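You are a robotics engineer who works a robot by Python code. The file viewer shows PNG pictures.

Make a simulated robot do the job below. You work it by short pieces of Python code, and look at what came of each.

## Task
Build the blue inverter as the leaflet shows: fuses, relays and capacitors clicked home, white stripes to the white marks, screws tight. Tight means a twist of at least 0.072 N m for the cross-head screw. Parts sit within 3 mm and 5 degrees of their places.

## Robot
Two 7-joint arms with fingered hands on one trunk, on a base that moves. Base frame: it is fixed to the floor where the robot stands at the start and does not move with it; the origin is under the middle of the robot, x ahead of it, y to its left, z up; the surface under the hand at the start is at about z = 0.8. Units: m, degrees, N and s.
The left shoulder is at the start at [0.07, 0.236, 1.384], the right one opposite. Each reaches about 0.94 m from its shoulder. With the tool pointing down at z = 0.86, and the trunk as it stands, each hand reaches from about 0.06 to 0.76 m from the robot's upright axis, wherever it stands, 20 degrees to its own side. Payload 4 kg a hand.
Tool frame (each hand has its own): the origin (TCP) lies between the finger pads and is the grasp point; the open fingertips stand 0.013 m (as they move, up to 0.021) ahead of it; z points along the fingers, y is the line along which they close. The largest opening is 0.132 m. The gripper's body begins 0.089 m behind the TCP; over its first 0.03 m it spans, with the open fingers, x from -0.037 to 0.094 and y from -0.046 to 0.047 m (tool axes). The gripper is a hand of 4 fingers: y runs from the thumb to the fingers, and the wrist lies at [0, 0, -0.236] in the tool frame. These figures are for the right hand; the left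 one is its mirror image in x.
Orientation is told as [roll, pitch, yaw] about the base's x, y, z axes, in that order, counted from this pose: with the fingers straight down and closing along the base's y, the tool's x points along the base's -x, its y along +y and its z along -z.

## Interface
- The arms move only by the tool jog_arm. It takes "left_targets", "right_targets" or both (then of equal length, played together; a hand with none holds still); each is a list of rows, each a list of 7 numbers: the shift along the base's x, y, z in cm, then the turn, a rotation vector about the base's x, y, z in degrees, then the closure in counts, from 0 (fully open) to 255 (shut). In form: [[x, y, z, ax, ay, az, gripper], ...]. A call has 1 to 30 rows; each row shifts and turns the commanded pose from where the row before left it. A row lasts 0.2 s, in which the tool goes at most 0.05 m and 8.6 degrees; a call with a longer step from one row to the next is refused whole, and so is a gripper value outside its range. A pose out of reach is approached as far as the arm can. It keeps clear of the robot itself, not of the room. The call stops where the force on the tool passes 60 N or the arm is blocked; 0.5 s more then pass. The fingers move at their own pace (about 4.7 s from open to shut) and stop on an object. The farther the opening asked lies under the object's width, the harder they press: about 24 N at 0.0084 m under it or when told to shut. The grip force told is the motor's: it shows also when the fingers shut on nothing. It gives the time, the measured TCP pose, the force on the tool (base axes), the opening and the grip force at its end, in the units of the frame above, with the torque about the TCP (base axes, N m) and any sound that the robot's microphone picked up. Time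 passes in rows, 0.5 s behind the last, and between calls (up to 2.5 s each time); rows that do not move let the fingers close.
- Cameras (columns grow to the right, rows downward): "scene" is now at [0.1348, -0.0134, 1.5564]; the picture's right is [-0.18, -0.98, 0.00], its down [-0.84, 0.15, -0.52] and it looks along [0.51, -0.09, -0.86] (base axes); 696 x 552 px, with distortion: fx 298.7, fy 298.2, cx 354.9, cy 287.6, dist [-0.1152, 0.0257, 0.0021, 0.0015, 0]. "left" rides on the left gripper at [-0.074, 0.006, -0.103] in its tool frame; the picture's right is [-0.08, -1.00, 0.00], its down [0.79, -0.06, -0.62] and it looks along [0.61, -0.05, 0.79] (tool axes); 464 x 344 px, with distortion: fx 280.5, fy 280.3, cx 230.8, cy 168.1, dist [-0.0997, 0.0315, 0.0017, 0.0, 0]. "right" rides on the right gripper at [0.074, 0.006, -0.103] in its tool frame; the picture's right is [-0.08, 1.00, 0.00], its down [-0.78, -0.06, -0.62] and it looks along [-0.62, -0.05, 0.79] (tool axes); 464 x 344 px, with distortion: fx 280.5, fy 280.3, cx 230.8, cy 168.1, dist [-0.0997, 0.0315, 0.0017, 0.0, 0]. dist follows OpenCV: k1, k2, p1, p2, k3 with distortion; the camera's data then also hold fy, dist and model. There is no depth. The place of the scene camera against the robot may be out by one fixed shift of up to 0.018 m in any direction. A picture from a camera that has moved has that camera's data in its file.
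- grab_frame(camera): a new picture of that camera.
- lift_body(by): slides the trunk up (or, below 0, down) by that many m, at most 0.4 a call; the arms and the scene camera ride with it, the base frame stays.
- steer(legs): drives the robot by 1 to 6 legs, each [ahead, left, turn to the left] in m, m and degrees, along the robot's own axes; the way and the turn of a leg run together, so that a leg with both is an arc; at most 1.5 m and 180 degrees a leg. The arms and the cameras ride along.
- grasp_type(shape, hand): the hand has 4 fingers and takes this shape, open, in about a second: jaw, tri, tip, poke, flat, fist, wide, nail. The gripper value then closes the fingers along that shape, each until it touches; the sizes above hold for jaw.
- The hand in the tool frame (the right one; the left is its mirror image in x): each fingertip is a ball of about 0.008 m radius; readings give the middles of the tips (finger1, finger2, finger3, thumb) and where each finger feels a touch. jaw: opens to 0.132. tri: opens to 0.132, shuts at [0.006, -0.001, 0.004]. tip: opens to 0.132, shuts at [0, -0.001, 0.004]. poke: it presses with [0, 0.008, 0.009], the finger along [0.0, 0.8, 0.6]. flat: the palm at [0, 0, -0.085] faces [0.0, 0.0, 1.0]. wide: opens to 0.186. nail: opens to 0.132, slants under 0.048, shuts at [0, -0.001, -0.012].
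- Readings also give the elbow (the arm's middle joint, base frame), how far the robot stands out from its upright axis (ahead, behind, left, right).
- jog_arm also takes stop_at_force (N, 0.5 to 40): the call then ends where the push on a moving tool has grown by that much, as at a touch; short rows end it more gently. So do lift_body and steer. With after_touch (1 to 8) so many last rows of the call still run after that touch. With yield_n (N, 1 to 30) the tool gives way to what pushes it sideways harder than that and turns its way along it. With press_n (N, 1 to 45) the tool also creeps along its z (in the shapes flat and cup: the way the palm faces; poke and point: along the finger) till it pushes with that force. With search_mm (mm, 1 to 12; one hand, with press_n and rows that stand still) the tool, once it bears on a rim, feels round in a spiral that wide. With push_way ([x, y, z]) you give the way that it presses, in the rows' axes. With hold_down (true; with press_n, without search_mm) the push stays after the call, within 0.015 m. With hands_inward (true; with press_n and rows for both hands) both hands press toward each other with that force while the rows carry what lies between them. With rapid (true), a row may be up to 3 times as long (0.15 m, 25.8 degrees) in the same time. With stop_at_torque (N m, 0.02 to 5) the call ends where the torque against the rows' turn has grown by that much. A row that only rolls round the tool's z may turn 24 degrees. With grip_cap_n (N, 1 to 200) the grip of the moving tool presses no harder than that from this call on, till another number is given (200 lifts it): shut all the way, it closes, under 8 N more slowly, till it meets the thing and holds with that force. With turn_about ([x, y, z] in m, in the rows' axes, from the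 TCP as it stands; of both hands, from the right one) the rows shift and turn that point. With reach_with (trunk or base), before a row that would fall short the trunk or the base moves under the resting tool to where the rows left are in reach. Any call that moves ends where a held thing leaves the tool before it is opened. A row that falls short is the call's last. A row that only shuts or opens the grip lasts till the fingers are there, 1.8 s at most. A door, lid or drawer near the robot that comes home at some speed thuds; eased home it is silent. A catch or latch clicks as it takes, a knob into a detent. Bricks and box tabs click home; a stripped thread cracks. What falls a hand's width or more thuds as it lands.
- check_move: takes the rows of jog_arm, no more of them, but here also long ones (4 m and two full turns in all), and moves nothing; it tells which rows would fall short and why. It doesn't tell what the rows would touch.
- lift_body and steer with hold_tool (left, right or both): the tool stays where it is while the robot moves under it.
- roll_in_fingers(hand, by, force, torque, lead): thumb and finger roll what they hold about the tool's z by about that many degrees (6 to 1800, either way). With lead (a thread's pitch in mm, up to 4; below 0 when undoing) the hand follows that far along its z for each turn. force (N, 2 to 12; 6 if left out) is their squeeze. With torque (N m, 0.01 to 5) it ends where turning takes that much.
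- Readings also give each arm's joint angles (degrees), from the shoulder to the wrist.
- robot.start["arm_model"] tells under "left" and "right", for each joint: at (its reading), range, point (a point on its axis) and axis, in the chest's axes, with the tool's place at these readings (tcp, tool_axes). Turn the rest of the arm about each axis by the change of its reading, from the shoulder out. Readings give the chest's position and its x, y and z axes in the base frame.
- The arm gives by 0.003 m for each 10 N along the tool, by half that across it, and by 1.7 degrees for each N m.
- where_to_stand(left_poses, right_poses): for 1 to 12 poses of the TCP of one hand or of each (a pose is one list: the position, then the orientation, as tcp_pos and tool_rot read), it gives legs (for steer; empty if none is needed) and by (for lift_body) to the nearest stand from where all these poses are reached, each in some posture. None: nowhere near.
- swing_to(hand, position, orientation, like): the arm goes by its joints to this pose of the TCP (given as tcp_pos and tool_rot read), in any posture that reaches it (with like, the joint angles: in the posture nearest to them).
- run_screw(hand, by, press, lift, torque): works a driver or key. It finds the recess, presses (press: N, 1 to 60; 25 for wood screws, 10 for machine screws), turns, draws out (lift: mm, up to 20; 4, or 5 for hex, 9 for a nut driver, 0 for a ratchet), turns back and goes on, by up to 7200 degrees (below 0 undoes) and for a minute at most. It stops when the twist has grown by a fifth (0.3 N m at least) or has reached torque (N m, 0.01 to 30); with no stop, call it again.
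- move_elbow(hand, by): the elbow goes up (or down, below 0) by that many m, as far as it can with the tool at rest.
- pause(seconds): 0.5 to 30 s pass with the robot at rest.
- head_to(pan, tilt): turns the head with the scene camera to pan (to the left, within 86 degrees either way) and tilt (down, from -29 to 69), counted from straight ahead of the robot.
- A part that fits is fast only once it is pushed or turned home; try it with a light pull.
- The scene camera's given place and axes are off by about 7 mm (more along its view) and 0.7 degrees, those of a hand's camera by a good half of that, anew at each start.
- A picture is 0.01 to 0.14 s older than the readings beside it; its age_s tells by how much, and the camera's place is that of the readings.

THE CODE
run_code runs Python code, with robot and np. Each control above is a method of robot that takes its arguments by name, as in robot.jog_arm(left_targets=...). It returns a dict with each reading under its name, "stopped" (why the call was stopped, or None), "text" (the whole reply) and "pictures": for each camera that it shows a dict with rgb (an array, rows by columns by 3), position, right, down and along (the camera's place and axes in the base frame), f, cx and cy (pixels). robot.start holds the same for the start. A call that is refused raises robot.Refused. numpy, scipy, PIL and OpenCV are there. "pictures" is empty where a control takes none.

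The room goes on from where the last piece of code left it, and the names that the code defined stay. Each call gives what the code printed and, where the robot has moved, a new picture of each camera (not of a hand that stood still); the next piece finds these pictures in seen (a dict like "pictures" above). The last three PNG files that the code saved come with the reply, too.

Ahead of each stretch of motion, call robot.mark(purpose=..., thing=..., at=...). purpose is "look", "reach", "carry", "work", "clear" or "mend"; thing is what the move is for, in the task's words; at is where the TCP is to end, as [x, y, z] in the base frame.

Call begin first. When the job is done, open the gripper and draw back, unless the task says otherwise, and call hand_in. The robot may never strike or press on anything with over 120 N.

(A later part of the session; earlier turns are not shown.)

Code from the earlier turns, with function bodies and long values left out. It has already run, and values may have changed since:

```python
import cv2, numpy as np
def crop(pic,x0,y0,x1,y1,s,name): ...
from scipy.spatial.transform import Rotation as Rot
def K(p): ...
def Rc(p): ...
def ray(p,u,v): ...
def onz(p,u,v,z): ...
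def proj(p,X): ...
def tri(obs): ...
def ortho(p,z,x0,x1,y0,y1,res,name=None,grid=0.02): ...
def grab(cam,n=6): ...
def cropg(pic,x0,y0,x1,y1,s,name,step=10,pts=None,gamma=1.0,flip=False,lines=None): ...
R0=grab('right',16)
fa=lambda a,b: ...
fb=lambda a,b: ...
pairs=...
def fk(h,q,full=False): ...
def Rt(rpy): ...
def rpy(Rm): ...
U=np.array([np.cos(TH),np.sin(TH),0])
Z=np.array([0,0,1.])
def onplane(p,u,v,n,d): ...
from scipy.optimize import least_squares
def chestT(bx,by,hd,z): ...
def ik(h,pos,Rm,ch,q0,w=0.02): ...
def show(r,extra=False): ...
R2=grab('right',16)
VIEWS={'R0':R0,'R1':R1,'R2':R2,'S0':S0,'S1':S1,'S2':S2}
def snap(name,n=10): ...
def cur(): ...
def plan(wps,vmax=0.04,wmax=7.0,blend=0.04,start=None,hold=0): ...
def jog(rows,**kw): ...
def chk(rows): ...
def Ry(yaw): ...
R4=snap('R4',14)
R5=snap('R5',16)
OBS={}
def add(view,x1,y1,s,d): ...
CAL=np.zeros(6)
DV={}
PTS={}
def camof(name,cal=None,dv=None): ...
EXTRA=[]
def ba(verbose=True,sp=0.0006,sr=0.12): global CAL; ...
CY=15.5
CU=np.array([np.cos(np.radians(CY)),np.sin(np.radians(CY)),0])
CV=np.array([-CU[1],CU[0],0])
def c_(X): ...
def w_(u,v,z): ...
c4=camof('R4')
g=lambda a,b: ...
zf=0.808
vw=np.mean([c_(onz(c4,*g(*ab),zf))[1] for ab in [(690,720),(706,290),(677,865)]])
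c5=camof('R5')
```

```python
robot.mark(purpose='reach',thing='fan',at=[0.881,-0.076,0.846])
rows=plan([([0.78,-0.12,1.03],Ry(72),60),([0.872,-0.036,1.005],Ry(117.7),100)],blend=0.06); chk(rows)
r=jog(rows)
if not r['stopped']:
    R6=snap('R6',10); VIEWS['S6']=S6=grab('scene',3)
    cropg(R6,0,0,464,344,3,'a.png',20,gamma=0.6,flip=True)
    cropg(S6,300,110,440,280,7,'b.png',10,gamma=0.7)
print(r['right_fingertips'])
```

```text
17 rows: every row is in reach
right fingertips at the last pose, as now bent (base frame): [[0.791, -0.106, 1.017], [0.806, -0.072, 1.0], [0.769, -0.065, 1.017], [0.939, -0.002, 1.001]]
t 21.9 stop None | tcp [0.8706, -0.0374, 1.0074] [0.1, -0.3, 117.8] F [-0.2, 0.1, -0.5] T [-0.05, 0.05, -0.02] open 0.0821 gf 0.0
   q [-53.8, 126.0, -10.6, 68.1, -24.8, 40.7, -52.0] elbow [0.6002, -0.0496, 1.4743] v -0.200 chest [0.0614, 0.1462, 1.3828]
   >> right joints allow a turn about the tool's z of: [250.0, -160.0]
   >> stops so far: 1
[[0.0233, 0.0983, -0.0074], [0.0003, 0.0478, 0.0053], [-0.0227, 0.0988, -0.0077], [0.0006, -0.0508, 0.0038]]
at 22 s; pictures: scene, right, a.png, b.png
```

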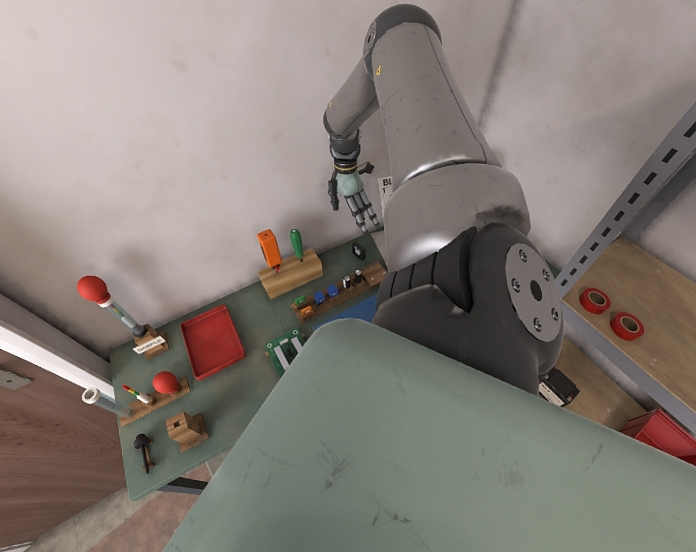

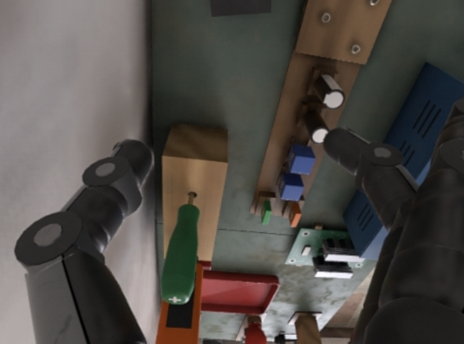

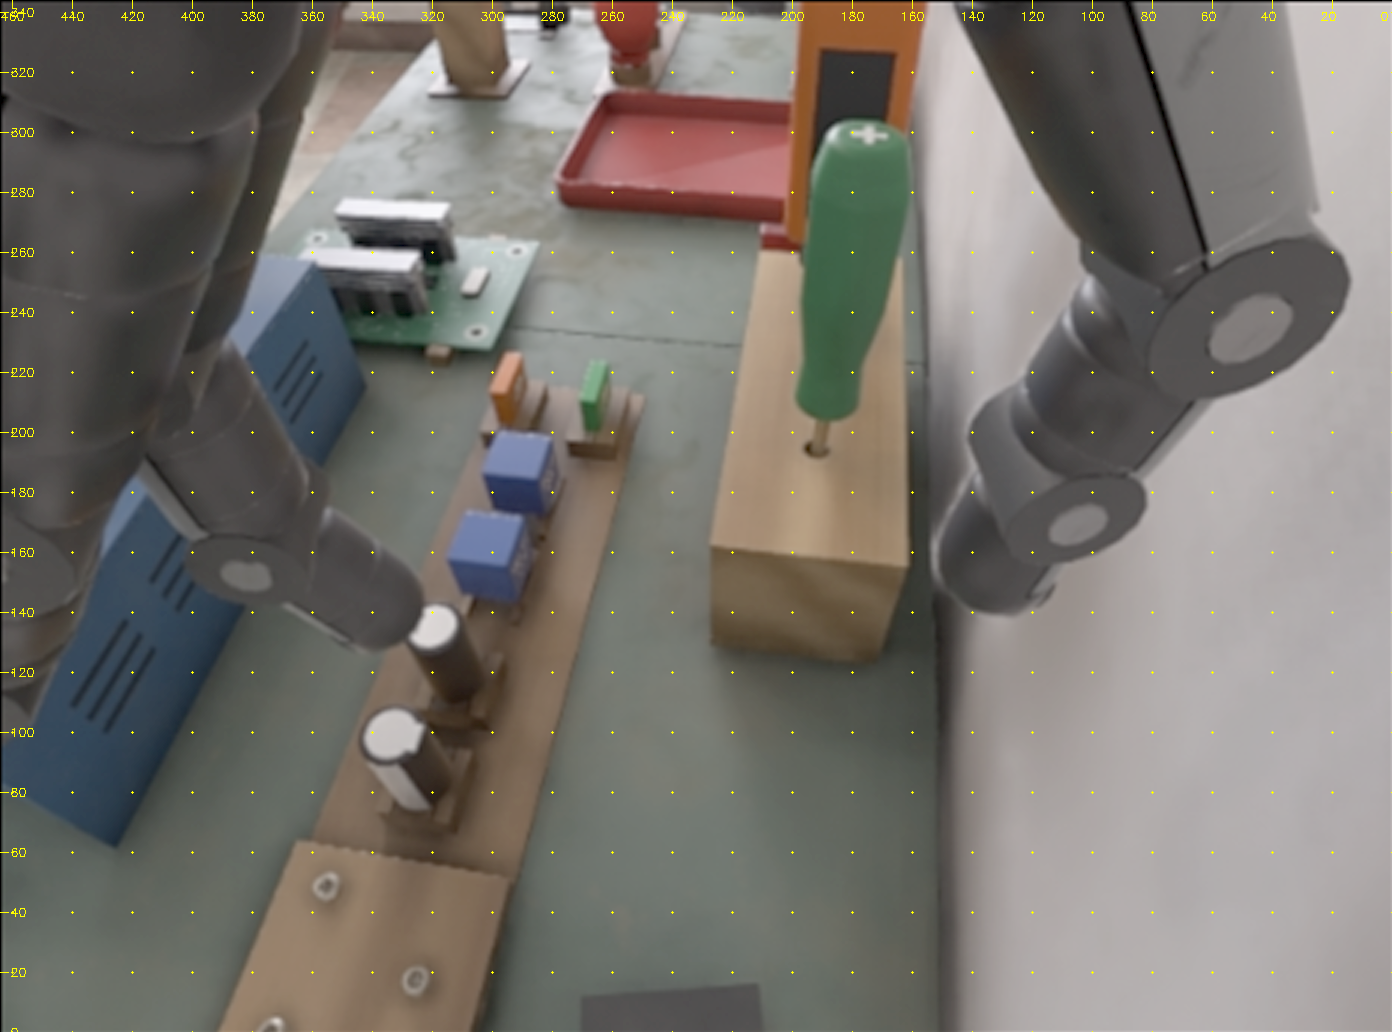

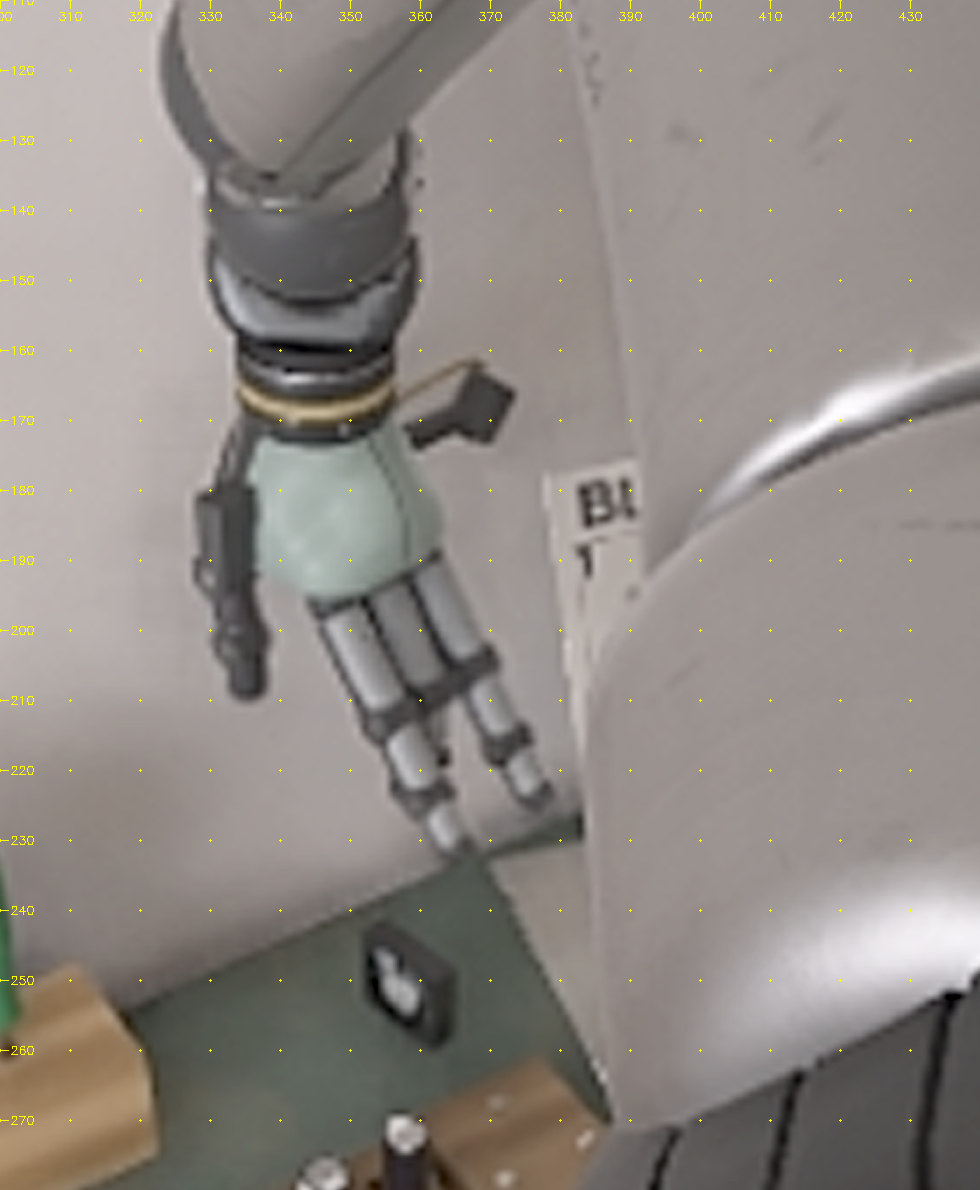

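```python
r=robot.lift_body(by=-0.105); show(r)
R7=snap('R7',10)
add('R6',464,344,3,dict(scr1=(325,886),scr2=(415,980),blk_fl=(511,878),blk_nl=(295,839),cap2=(393,733),cap1=(434,625),fan_tnl=(581,997),fan_tfl=(759,983)))
ba(['fan','scr','cap'])
def ov(name,keys,box=(0,0,464,344),s=3,fn='a.png',gamma=0.6,step=20,lines=None):
    c=camof(name); pts=[PTS[k] if isinstance(k,str) else k for k in keys]
    cropg(VIEWS[name],*box,s,fn,step,pts=proj(c,pts) if len(pts) else None,gamma=gamma,flip=True,lines=None if lines is None else [proj(c,L) for L in lines])
ov('R7',[k for k in PTS if k[:3] in('fan','cap','scr','blk')])
```

```text
t 23.8 stop None | tcp [0.8699, -0.0379, 0.9012] [0.1, -0.2, 117.8] F [0.1, -0.8, 0.3] T [0.0, -0.03, 0.02] open 0.0821 gf 0.0
   q [-54.1, 125.7, -10.2, 67.8, -25.3, 40.6, -52.4] elbow [0.6014, -0.0501, 1.3721] v -0.201 chest [0.0596, 0.1455, 1.2803]
   >> stops so far: 1
CAL mm [-1.4649 -0.0517 -0.0673] +- [1.1117 2.0409 2.4575] deg [-0.3236  0.1745 -0.1082] +- [0.1571 0.1418 0.1247]
R0 rms 0.37 [-0.2  0.3  0.1] [0.07 0.04 0.1 ] [('org', array([-0.2, -1.1])), ('wl_top_near', array([0.2, 1.4]))]
R2 rms 0.20 [-0.1  0.2 -0.3] [-0.03  0.07 -0.04] []
R3 rms 0.22 [-0.   0.1 -0. ] [-0.    0.02  0.  ] []
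R4 rms 0.21 [ 0.3 -0.3  0.5] [ 0.1  -0.1  -0.01] [('cap2', array([1.1, 0.1]))]
R5 rms 0.24 [ 0.  -0.3  0.1] [-0.04 -0.04 -0.04] []
R6 rms 0.21 [-0.   0.  -0.3] [ 0.04 -0.04  0.01] []
cap1 [0.7524 0.0033 0.8565] [0.9 0.8 3.2]
cap2 [ 0.7634 -0.0371  0.856 ] [0.8 0.8 3.2]
fan_nbl [ 0.8568 -0.0806  0.8014] [1.1 0.9 3.3]
fan_nbr [ 0.864  -0.0921  0.8006] [1.4 1.1 3.5]
fan_tfl [ 0.9    -0.0574  0.8507] [0.9 0.9 3.3]
fan_tfr [ 0.9072 -0.0706  0.8504] [1.1 1.  3.3]
fan_tnl [ 0.8562 -0.0807  0.8505] [0.9 0.9 3.3]
fan_tnr [ 0.8635 -0.0928  0.8492] [1.3 1.1 3.4]
scr1 [ 0.7553 -0.0837  0.8188] [0.8 0.8 3.2]
scr2 [ 0.8001 -0.0954  0.8189] [0.9 0.8 3.2]
scr3 [ 0.7676 -0.1278  0.8187] [1.  0.9 3.3]
at 24 s; pictures: scene, right, left, a.png
```

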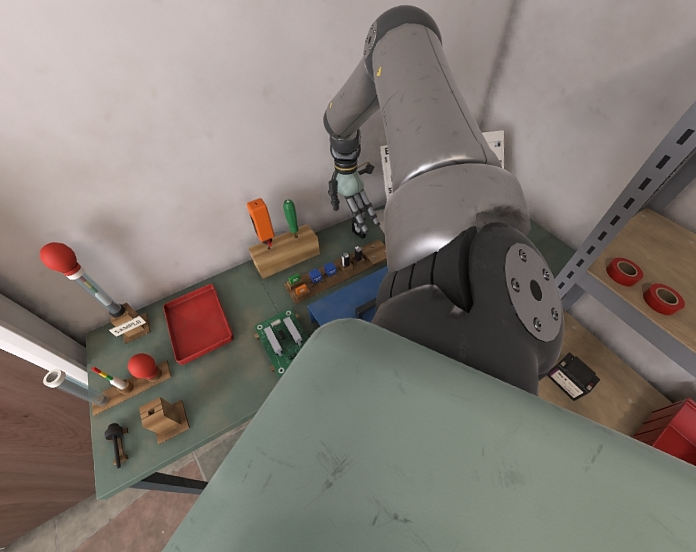

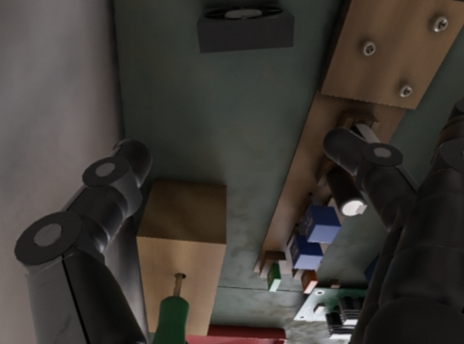

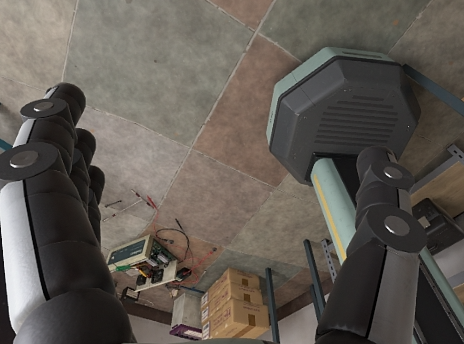

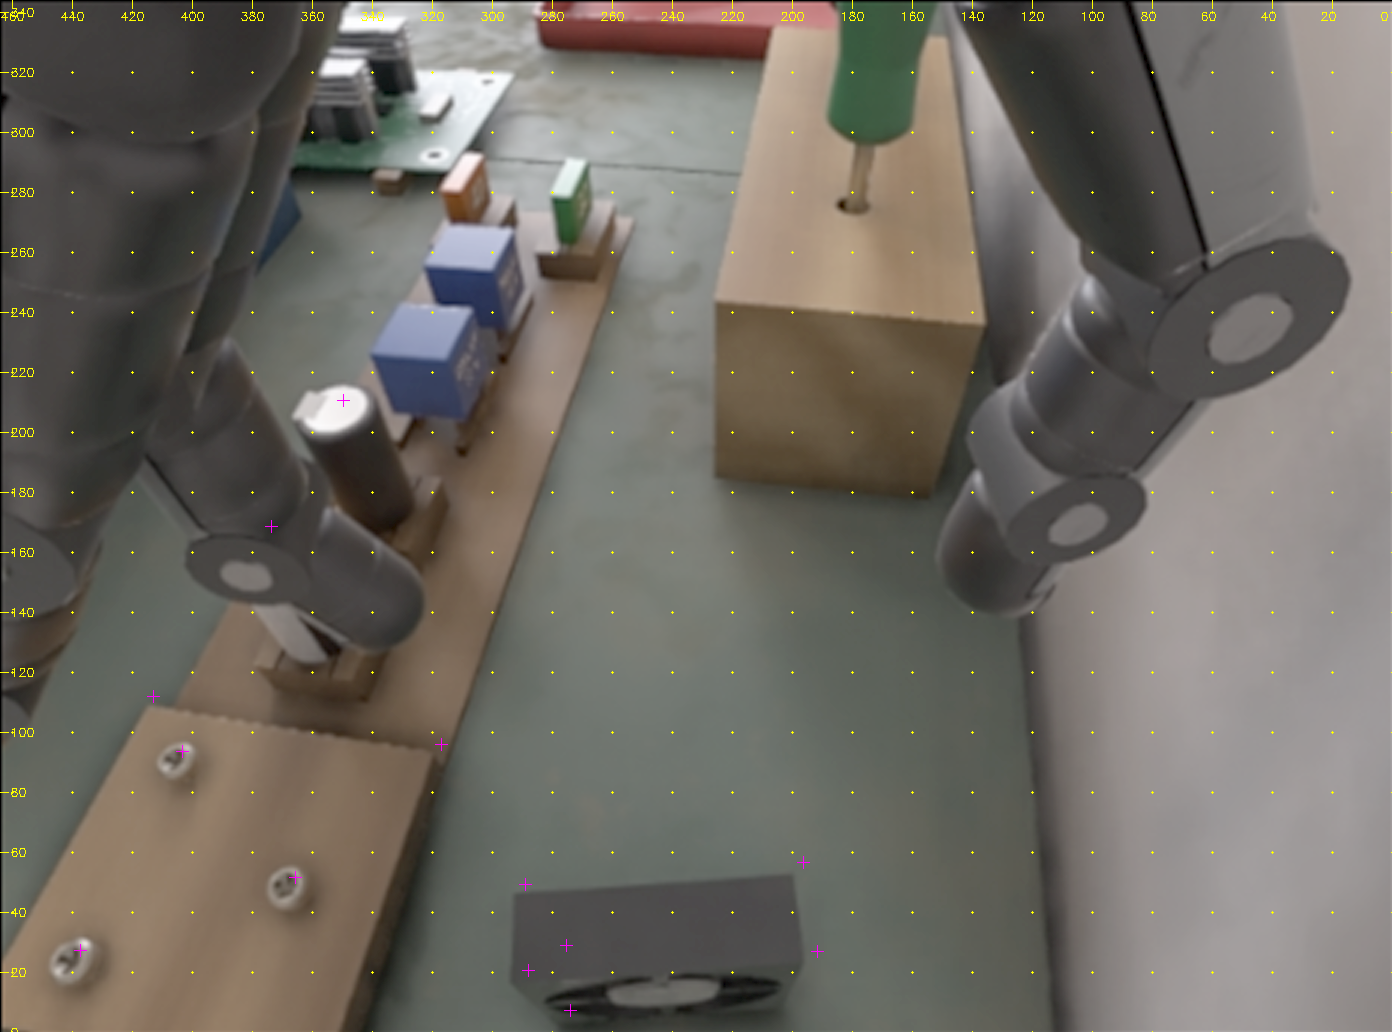

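```python
R7b=grab('right',8)
print(R7['position'],R7b['position'],seen['right']['position'],R7['tcp']+Rt(R7['rot'])@np.array([0.074,0.006,-0.103]))
print(R7['along'],R7b['along'])
def shift(a,b,box):
    x0,y0,x1,y1=box; A=cv2.cvtColor(a['rgb'][y0:y1,x0:x1],cv2.COLOR_RGB2GRAY).astype(np.float32);B=cv2.cvtColor(b['rgb'][y0:y1,x0:x1],cv2.COLOR_RGB2GRAY).astype(np.float32)
    w=np.eye(2,3,dtype=np.float32); return cv2.findTransformECC(A,B,w,cv2.MOTION_TRANSLATION)[1][:,2]
print(shift(R7,R7b,(180,0,420,110)))
for n in ['R3','R4','R5','R6','R7']:
    p=VIEWS[n]; print(n,Rt(p['rot']).T@(p['position']-p['tcp']),np.degrees(Rot.from_matrix(Rt(p['rot']).T@Rc(p)).as_rotvec()))
cropg(R7b,180,0,464,130,5,'a.png',10,gamma=0.55,flip=True)
```

```text
[ 0.9001 -0.1062  1.0036] [ 0.9001 -0.1062  1.0036] [ 0.9001 -0.1062  1.0036] [ 0.8994 -0.1064  1.004 ]
[-0.2458  0.5662 -0.7867] [-0.2458  0.5662 -0.7867]
[-0.0012 -0.0039]
R3 [ 0.075   0.0057 -0.1026] [-28.9631 -31.3045  90.5279]
R4 [ 0.074   0.0073 -0.1024] [-28.9763 -31.4028  90.5535]
R5 [ 0.0729  0.0059 -0.1034] [-28.8846 -31.0949  90.5153]
R6 [ 0.0723  0.0043 -0.1024] [-28.8008 -31.2796  90.6719]
R7 [ 0.0741  0.0053 -0.1027] [-28.8442 -31.1334  90.778 ]
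at 24 s; pictures: a.png
```

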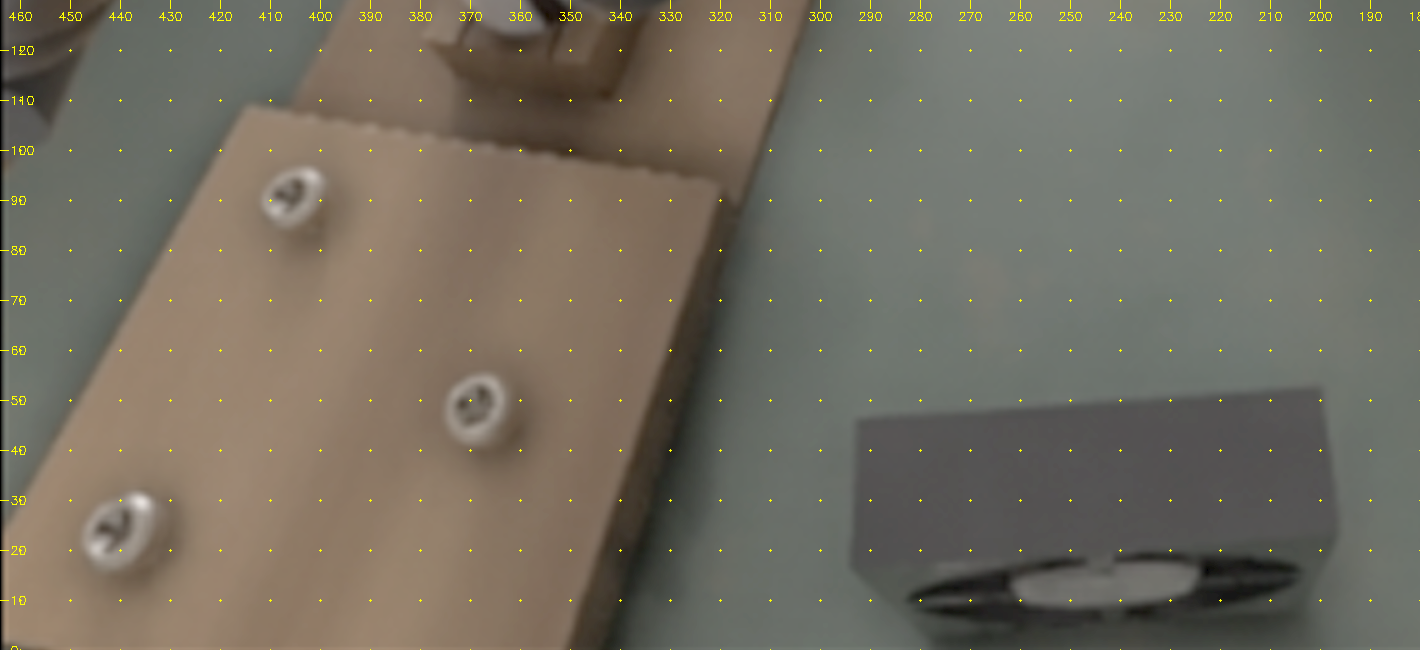

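```python
add('R7',464,130,5,dict(scr1=(291,196),scr2=(475,406),scr3=(115,531),blk_nl=(246,103),blk_fl=(721,183),fan_tnl=(856,419),fan_tfl=(1321,385),fan_tnr=(850,569),fan_tfr=(1340,533)))
add('R7',464,344,3,dict(cap1=(336,409)))
R0['tcp']=np.array([0.4787,-0.2884,1.128]);R0['rot']=np.array([-0.2,0.1,0]);R2['tcp']=np.array([0.5001,-0.2214,1.1274]);R2['rot']=np.array([-0.1,0.1,0.2])
ba(['fan','scr','cap'],sp=0.0009)
CT=np.array([0.0738,0.0059,-0.1027]); CR=Rot.from_rotvec(np.radians([-28.894,-31.243,90.609])).as_matrix()
def toolpose(name):
    """tool pose implied by the fitted camera"""
    c=camof(name,np.zeros(6)); R_=Rc(c)@CR.T; return c['position']-R_@CT,R_
for n in ['R0','R2','R3','R4','R5','R6','R7']:
    p,R_=toolpose(n); print(n,(p-VIEWS[n]['tcp'])*1e3,rpy(R_)-VIEWS[n]['rot'])
p,R_=toolpose('R7')
F=np.array([PTS[k] for k in('fan_tnl','fan_tfl','fan_tfr','fan_tnr')]); fc=F.mean(0); d=F[1]+F[2]-F[0]-F[3]
print(fc,np.degrees(np.arctan2(d[1],d[0])),np.linalg.norm(d)/2,np.linalg.norm(F[0]+F[1]-F[2]-F[3])/2,p,rpy(R_))
def circ(c,X,rad,n=24):
    d=X-c['position'];d/=np.linalg.norm(d);a=np.cross(d,[0,0,1.]);a/=np.linalg.norm(a);b=np.cross(d,a)
    return [X+rad*(a*np.cos(t)+b*np.sin(t)) for t in np.linspace(0,2*np.pi,n)]
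def tipov(name):
    p,R_=toolpose(name); return [circ(camof(name),p+R_@t,0.008) for t in VIEWS[name]['tips']]
ov('R7',[],(100,100,380,220),5,'a.png',lines=tipov('R7'))
```

```text
CAL mm [-2.3655 -0.2383 -0.2569] +- [1.1074 2.0345 2.454 ] deg [-0.3589  0.1587 -0.0685] +- [0.1466 0.1475 0.1373]
R0 rms 0.38 [-0.2  0.5  0.3] [0.03 0.04 0.1 ] [('org', array([-0.2, -1. ])), ('wl_top_near', array([0.2, 1.4]))]
R2 rms 0.20 [-0.1  0.2 -0.5] [-0.05  0.06 -0.04] []
R3 rms 0.22 [-0.   0.2 -0.1] [-0.    0.01 -0.03] []
R4 rms 0.21 [ 0.2 -0.4  0.6] [ 0.09 -0.07  0.  ] [('cap2', array([1., 0.]))]
R5 rms 0.24 [ 0.1 -0.5  0. ] [-0.04 -0.04 -0.03] []
R6 rms 0.23 [-0.6 -0.8 -0.9] [-0.04 -0.02  0.02] []
R7 rms 0.09 [0.6 0.9 0.7] [ 0.06  0.03 -0.01] []
cap1 [0.7529 0.0023 0.8562] [0.9 0.7 3.2]
cap2 [ 0.7638 -0.0381  0.8559] [0.8 0.8 3.2]
fan_nbl [ 0.8572 -0.0817  0.8014] [1.1 0.9 3.3]
fan_nbr [ 0.8642 -0.0932  0.8007] [1.4 1.1 3.4]
fan_tfl [ 0.9003 -0.0585  0.8508] [0.9 0.9 3.3]
fan_tfr [ 0.9072 -0.0718  0.8506] [1.  1.  3.3]
fan_tnl [ 0.8564 -0.0816  0.8506] [0.9 0.9 3.2]
fan_tnr [ 0.8631 -0.0946  0.8499] [0.9 0.9 3.2]
scr1 [ 0.7557 -0.0846  0.8186] [0.8 0.7 3.2]
scr2 [ 0.8004 -0.0964  0.819 ] [0.9 0.8 3.2]
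scr3 [ 0.7678 -0.129   0.8188] [0.9 0.8 3.2]
R0 [0.8505 1.7672 2.0888] [ 0.1983 -0.044  -0.0685]
R2 [-0.187   1.1042  1.7222] [ 0.0159  0.0255 -0.0537]
R3 [-0.802  -0.5883 -0.0189] [-0.0197 -0.0806  0.0315]
R4 [0.1072 0.9606 0.6196] [ 0.0107 -0.2458  0.0105]
R5 [ 0.8582 -0.0943  0.6369] [-0.0028  0.0595  0.1047]
R6 [ 0.3498  1.1871 -1.3746] [-0.0532  0.0871 -0.0557]
R7 [1.2956 0.753  0.5702] [ 0.0897  0.0462 -0.1341]
[ 0.8817 -0.0766  0.8505] 27.562425270884837 0.049605275718871654 0.014799651917169317 [ 0.8712 -0.0371  0.9018] [  0.1897  -0.1538 117.6659]
at 24 s; pictures: a.png
```

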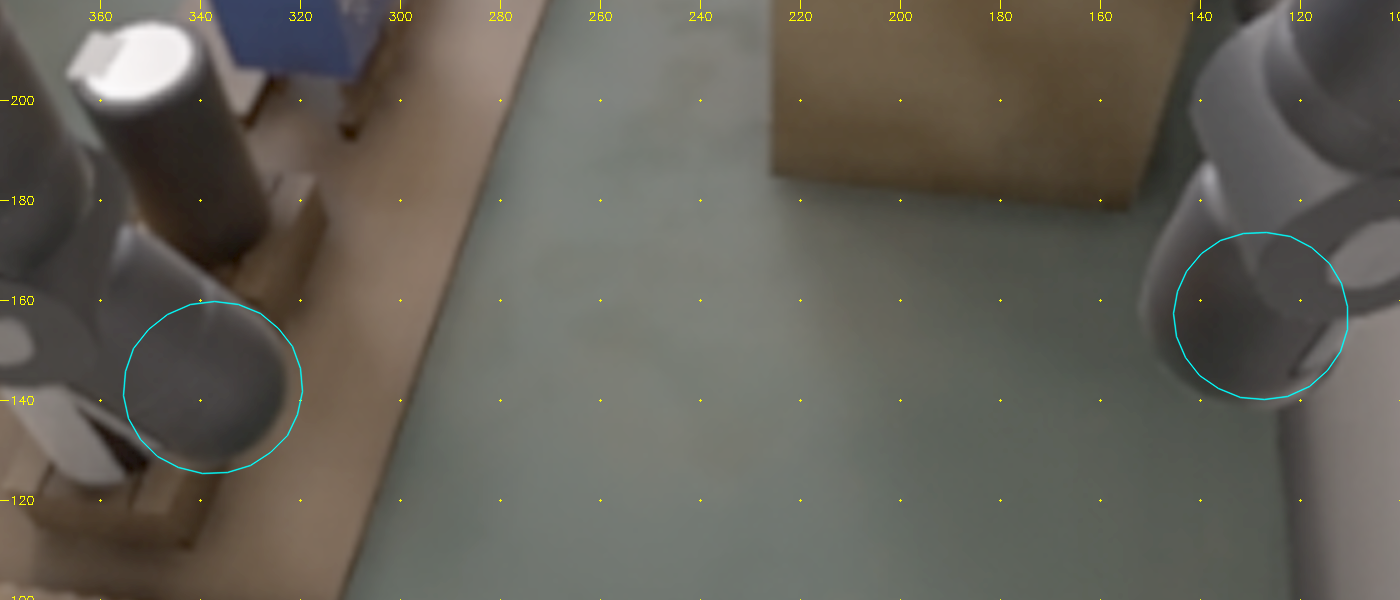

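```python
def lean(R_,deg,toward):
    ax=np.cross(Z,toward); ax/=np.linalg.norm(ax); return Rot.from_rotvec(ax*np.radians(deg)).as_matrix()@R_
Rg=Ry(115.5); Rg=lean(Rg,4,Rg[:,0])
st=toolpose('R7')
tgt=np.array([fc[0],fc[1],0.846])+0.002*np.array([0.463,-0.886,0])
rows=plan([([0.880,-0.043,0.849],Rg,100),(tgt,Rg,112)],vmax=0.014,blend=0.015,start=st); chk(rows)
r=jog(rows,stop_at_force=4)
R8=snap('R8',8); VIEWS['S8']=S8=grab('scene',3)
ov('R8',[k for k in PTS if k[:3] in('fan','cap','scr','blk')])
cropg(S8,310,130,430,280,7,'b.png',10,gamma=0.7)
```

```text
9 rows: right hand would fall short: row 5, 6, 8 (row 5: joint 1 at its end (1 is at the shoulder); short by 0.004 m and 0.0 degrees; another posture of the arm reaches the last pose; with reach_with the robot looks for a place from which the rows are in reach)
right fingertips at the last pose, as now bent (base frame): [[0.804, -0.142, 0.851], [0.839, -0.099, 0.839], [0.784, -0.101, 0.854], [0.928, -0.056, 0.841]]
t 26.1 stop None | tcp [0.878, -0.0445, 0.8562] [-0.2, -3.5, 116.1] F [-0.2, 0.5, 0.0] T [-0.01, 0.01, -0.01] open 0.0821 gf 0.1
   q [-66.0, 124.7, -8.2, 60.0, -12.1, 44.7, -44.4] elbow [0.6123, -0.0444, 1.3276] v -0.198 chest [0.0613, 0.1465, 1.2787]
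   >> right hand out of reach, approached as far as the arm can: row 5 (row 5: joint 1 at its end (1 is at the shoulder); short by 0.004 m and 0.0 degrees)
   >> right joints allow a turn about the tool's z of: [220.0, -130.0]
   >> stops so far: 1
at 26 s; pictures: scene, right, a.png, b.png
```

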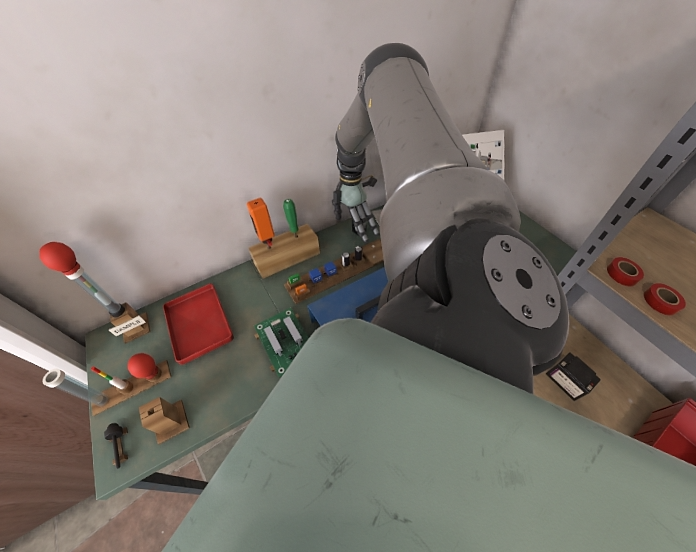

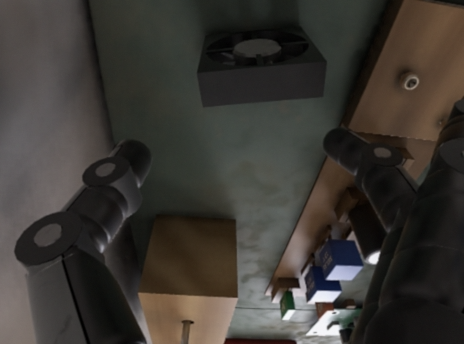

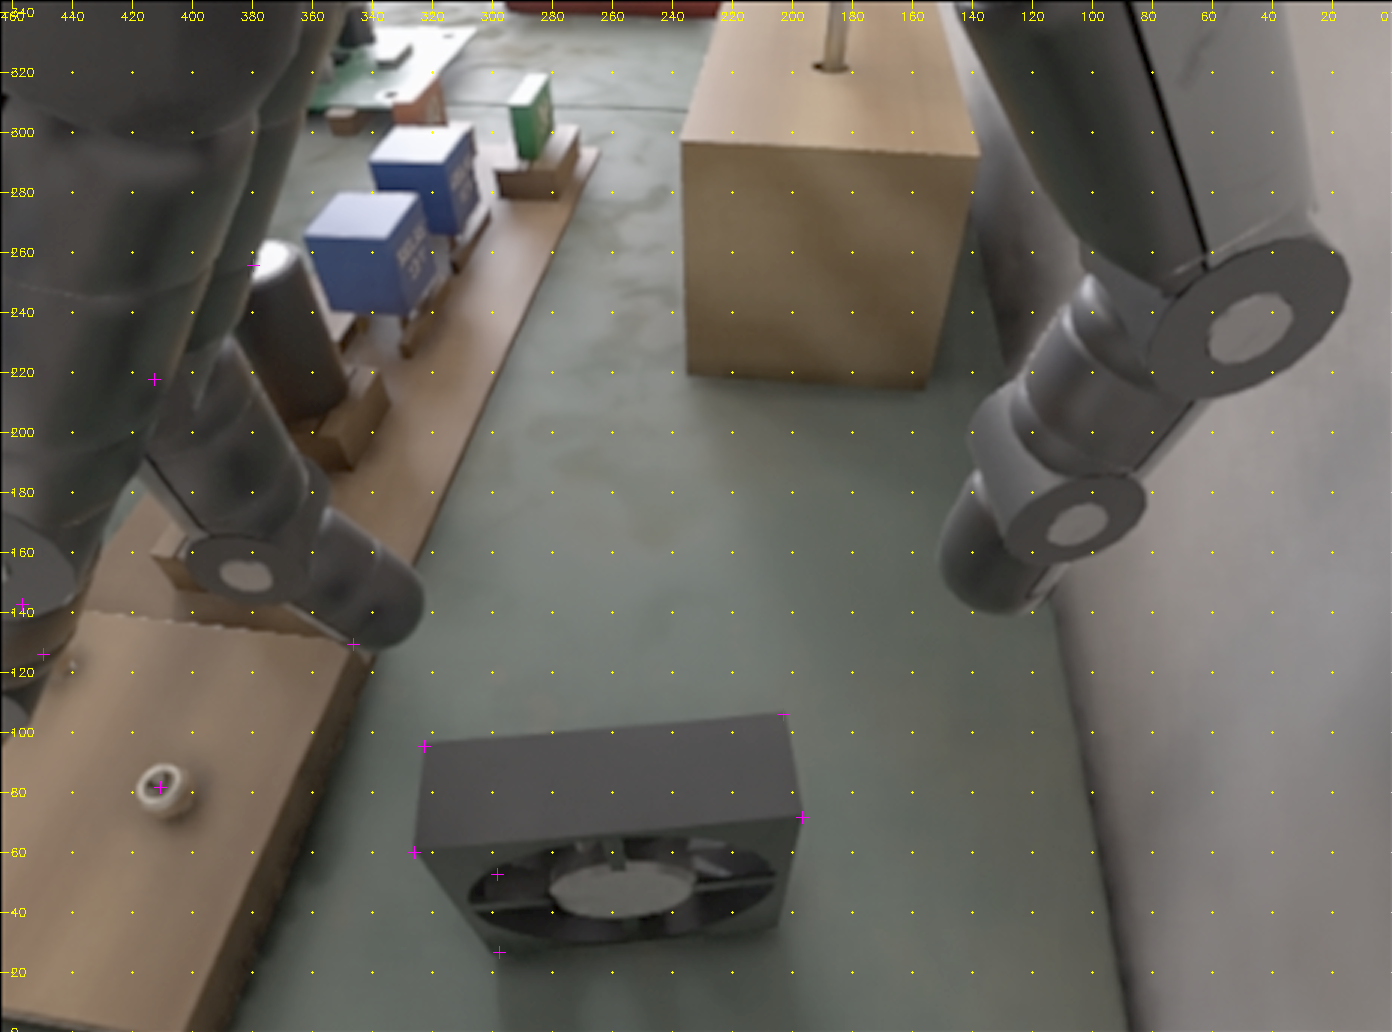

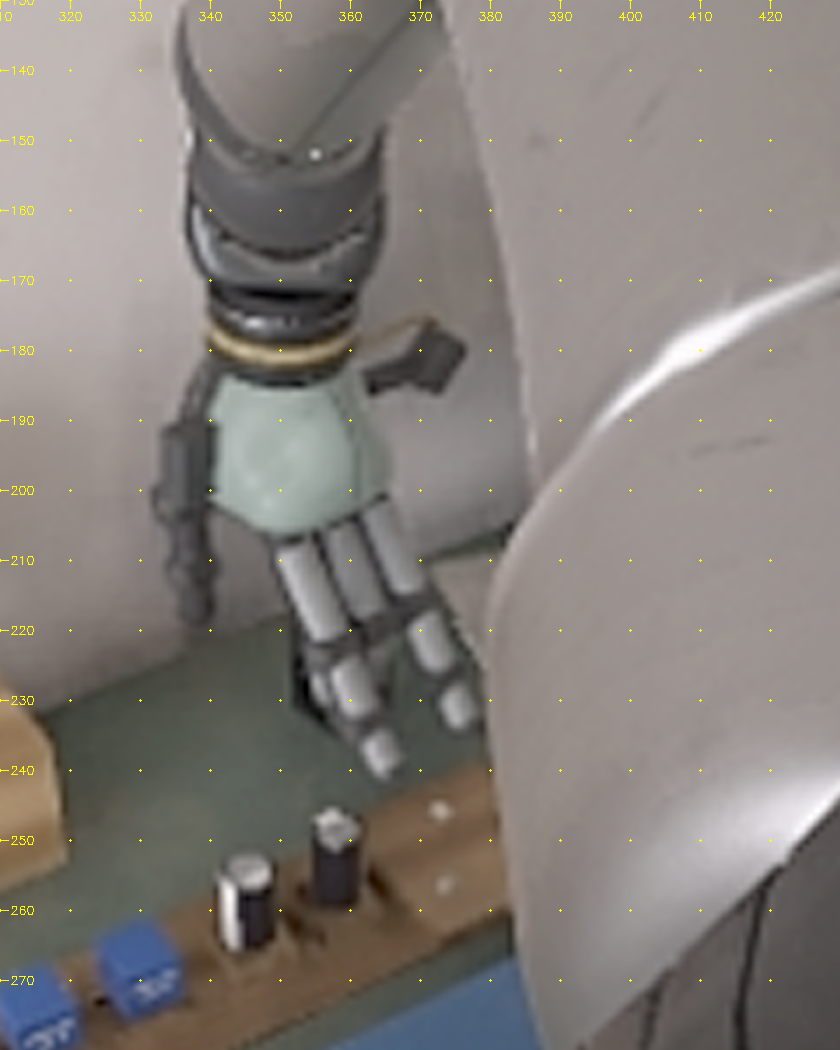

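```python
def go(rows,**kw):
    t=robot.check_move(right_targets=rows[:30])['text']
    if not t.startswith('every row'): print('NOT MOVED:',t); return dict(stopped='unreachable')
    return jog(rows,**kw)
r=robot.lift_body(by=-0.05,hold_tool='right'); show(r)
R9=snap('R9',4)
def est(name):
    p,R_=toolpose(name); v=VIEWS[name]
    if name in DV: return p,R_
    return (p+v['tcp']+np.array([.0003,.0007,.0005]))/2,Rot.from_matrix([R_,Rt(v['rot'])]).mean().as_matrix()
st=est('R9')
rows=plan([([0.881,-0.055,0.847],Rg,100),(tgt,Rg,112)],vmax=0.012,blend=0.012,start=st)
r=go(rows,stop_at_force=4)
R10=snap('R10',8)
ov('R10',[k for k in PTS if k[:3] in('fan','cap','scr','blk')],lines=tipov('R10'))
print(est('R10')[0],tgt)
```

```text
t 27.5 stop None | tcp [0.8782, -0.0442, 0.857] [-0.2, -3.4, 116.1] F [-0.6, 0.7, -0.1] T [-0.03, -0.01, -0.02] open 0.0821 gf 0.0
   q [-55.0, 126.1, -14.5, 64.4, -16.2, 46.5, -46.7] elbow [0.5989, -0.0447, 1.3197] v -0.195 chest [0.0599, 0.1461, 1.2283]
   >> stops so far: 1
t 29.7 stop None | tcp [0.8819, -0.0786, 0.845] [-0.3, -4.0, 115.0] F [0.0, -0.8, -0.3] T [0.0, 0.0, 0.03] open 0.0758 gf 0.1
   q [-58.0, 122.8, -14.4, 59.8, -14.1, 48.4, -47.9] elbow [0.6023, -0.0624, 1.3007] v -0.213 chest [0.0599, 0.146, 1.2284]
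   >> right joints allow a turn about the tool's z of: [250.0, -150.0]
   >> stops so far: 1
[ 0.8827 -0.0775  0.8456] [ 0.8827 -0.0784  0.846 ]
at 30 s; pictures: scene, right, left, a.png
```

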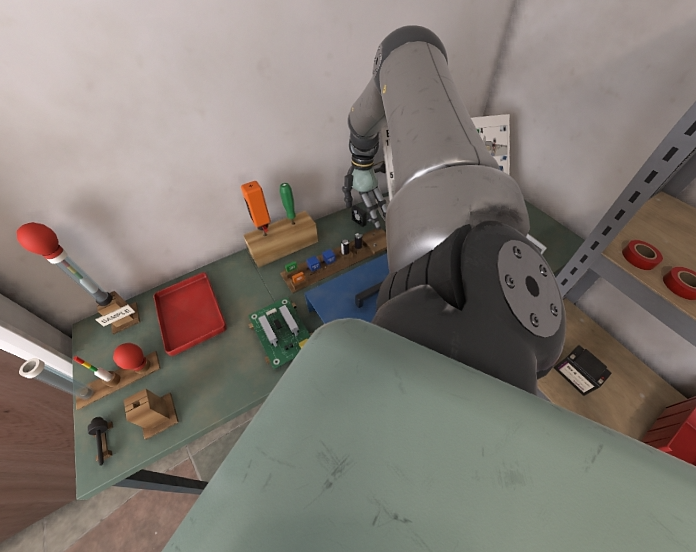

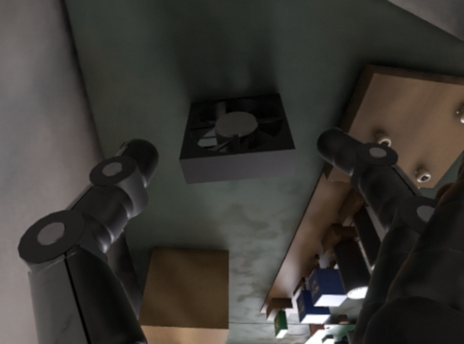

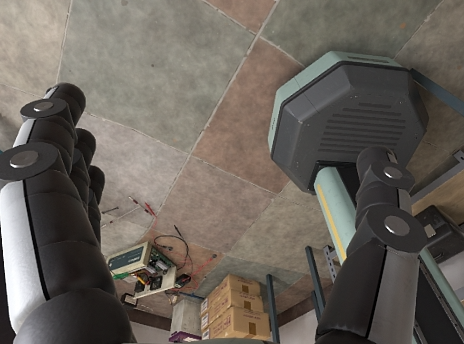

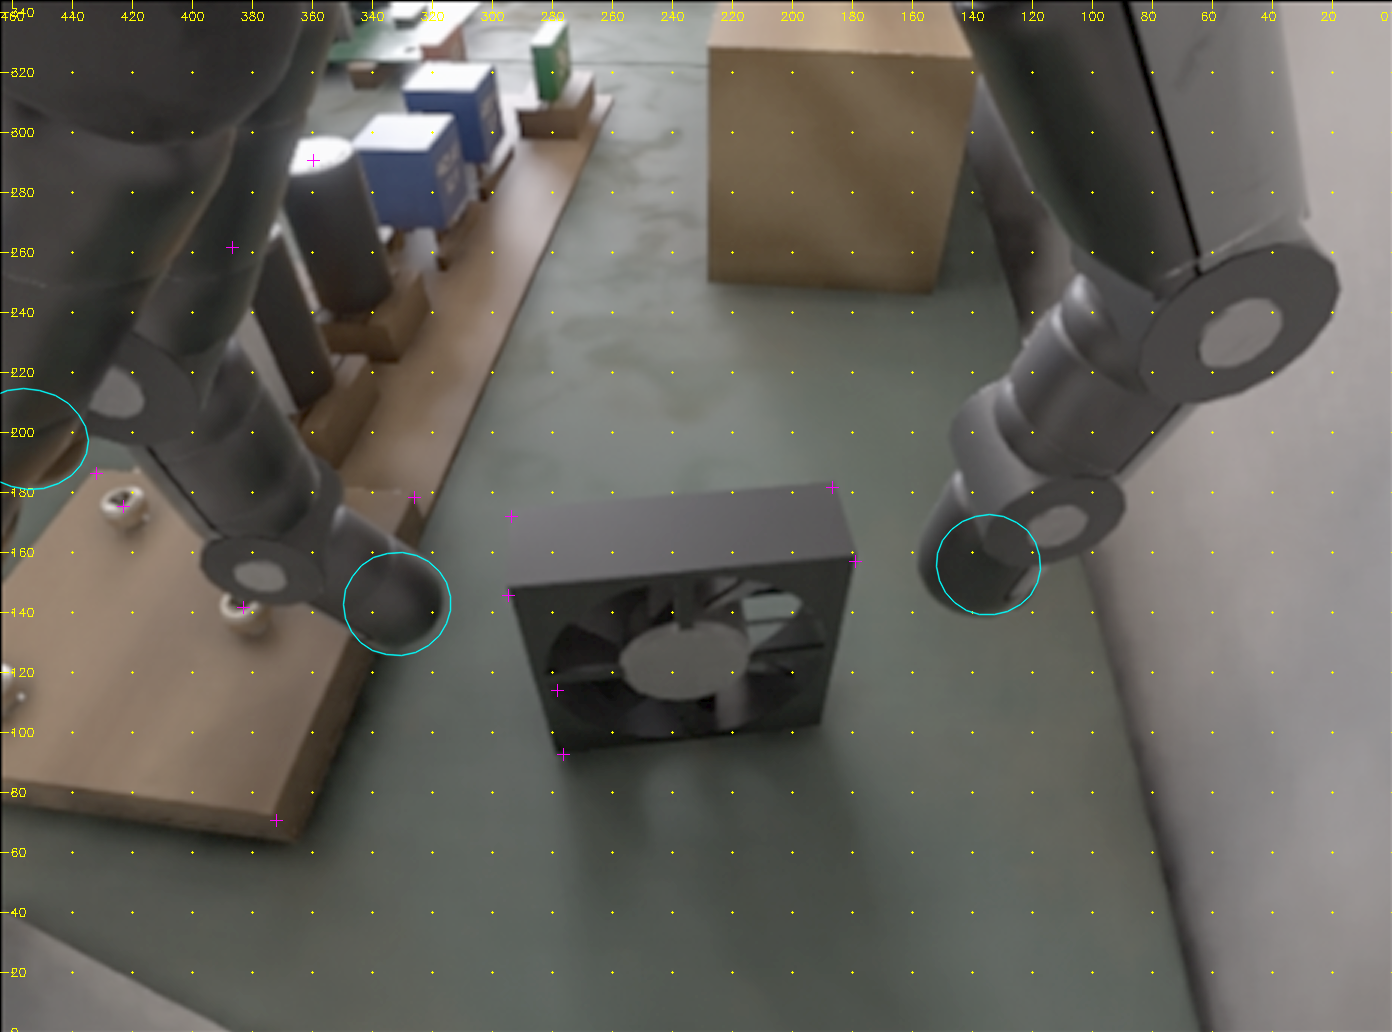

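```python
def still(g,n=1): return [[0,0,0,0,0,0,float(g)]]*n
r=jog(still(255),grip_cap_n=12); print(r['right_fingertips'])
R11=snap('R11',8)
ov('R11',[k for k in PTS if k[:3] in('fan',)],(120,70,360,220),5,lines=tipov('R11'),step=10,gamma=0.5)
```

```text
t 31.8 stop None | tcp [0.8828, -0.0791, 0.8454] [-0.3, -4.0, 115.0] F [-0.5, 0.0, 0.2] T [0.02, 0.01, -0.03] open 0.0449 gf 11.6
   q [-57.9, 122.8, -14.6, 59.9, -14.1, 48.5, -47.9] elbow [0.6042, -0.0602, 1.2981] v -0.212 chest [0.0599, 0.1459, 1.2284]
   >> right_mean force: [0.1, 0.0, 0.11]
   >> right_touch: [-, [-0.0007, 0.0244, 0.005], -, [-0.0002, -0.0257, 0.0028]]
   >> right joints allow a turn about the tool's z of: [250.0, -150.0]
   >> stops so far: 1
[[0.023, 0.0934, -0.0046], [-0.0005, 0.029, 0.0049], [-0.0226, 0.0934, -0.0051], [-0.0005, -0.0331, 0.0032]]
at 32 s; pictures: scene, right, a.png
```

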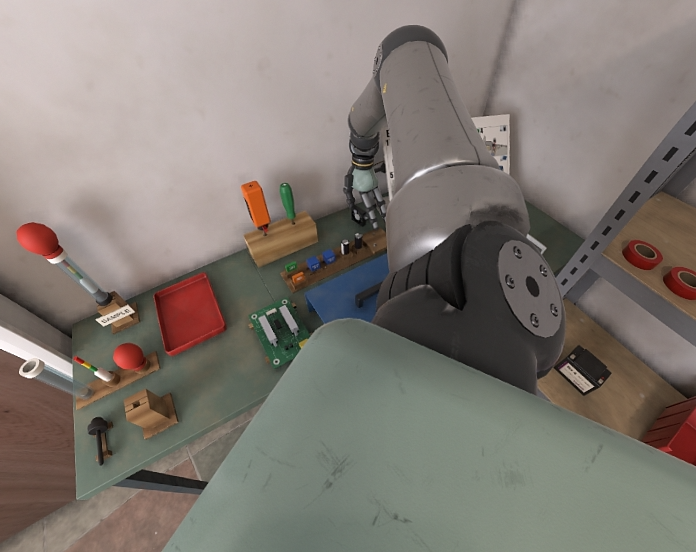

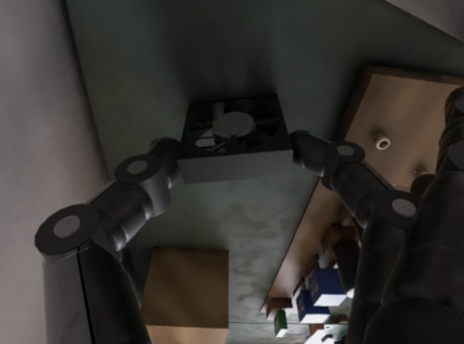

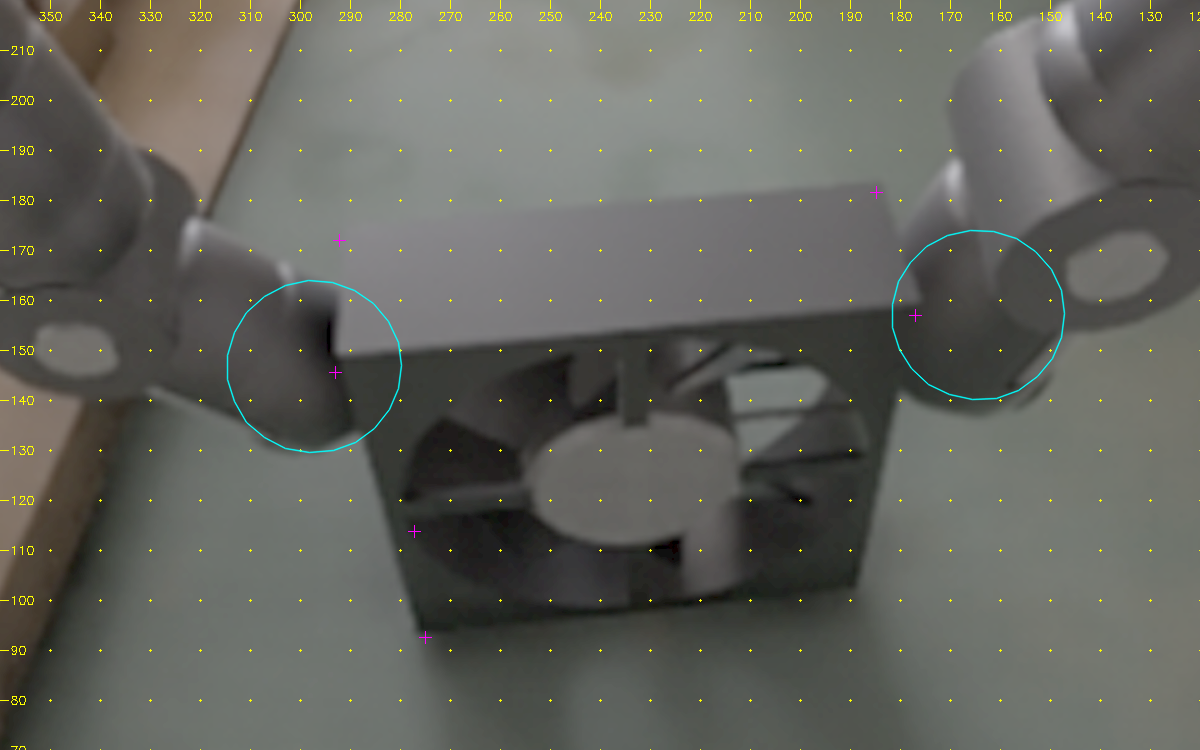

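```python
c4=camof('R4'); zf=0.81
vw=np.mean([c_(onz(c4,*g(*ab),zf))[1] for ab in [(690,720),(706,290),(677,865)]])
print(vw,[c_(onplane(c4,*g(*ab),CV,vw)) for ab in [(610,738),(655,138),(635,420),(375,853)]])
Rs=Rot.from_euler('z',CY-27.6,degrees=True).as_matrix()@cur()[1]
pre=w_(0.4535,vw-0.025,0.965); print(pre)
rows=plan([([0.879,-0.043,0.853],None,255),([0.865,-0.04,0.98],None,255),([0.74,-0.06,0.985],Rs,255),(pre+[0,0,0.015],Rs,255)],blend=0.02)
chk(rows)
rows2=plan([([0.879,-0.043,0.853],None,255),([0.865,-0.04,0.98],None,255),([0.70,0.15,0.93],Rs,255),([0.70,0.15,0.83],Rs,255)],blend=0.02)
chk(rows2)
```

```text
-0.3422146922995246 [array([ 0.425 , -0.3422,  0.8383]), array([ 0.481 , -0.3422,  0.8372]), array([ 0.453 , -0.3422,  0.8371]), array([ 0.4018, -0.3422,  0.8928])]
[ 0.5351 -0.2327  0.965 ]
16 rows: every row is in reach
right fingertips at the last pose, as now bent (base frame): [[0.449, -0.276, 0.982], [0.506, -0.238, 0.974], [0.439, -0.231, 0.985], [0.567, -0.224, 0.976]]
15 rows: every row is in reach
right fingertips at the last pose, as now bent (base frame): [[0.615, 0.107, 0.832], [0.672, 0.144, 0.824], [0.604, 0.151, 0.835], [0.732, 0.158, 0.826]]
at 32 s; pictures: scene
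```

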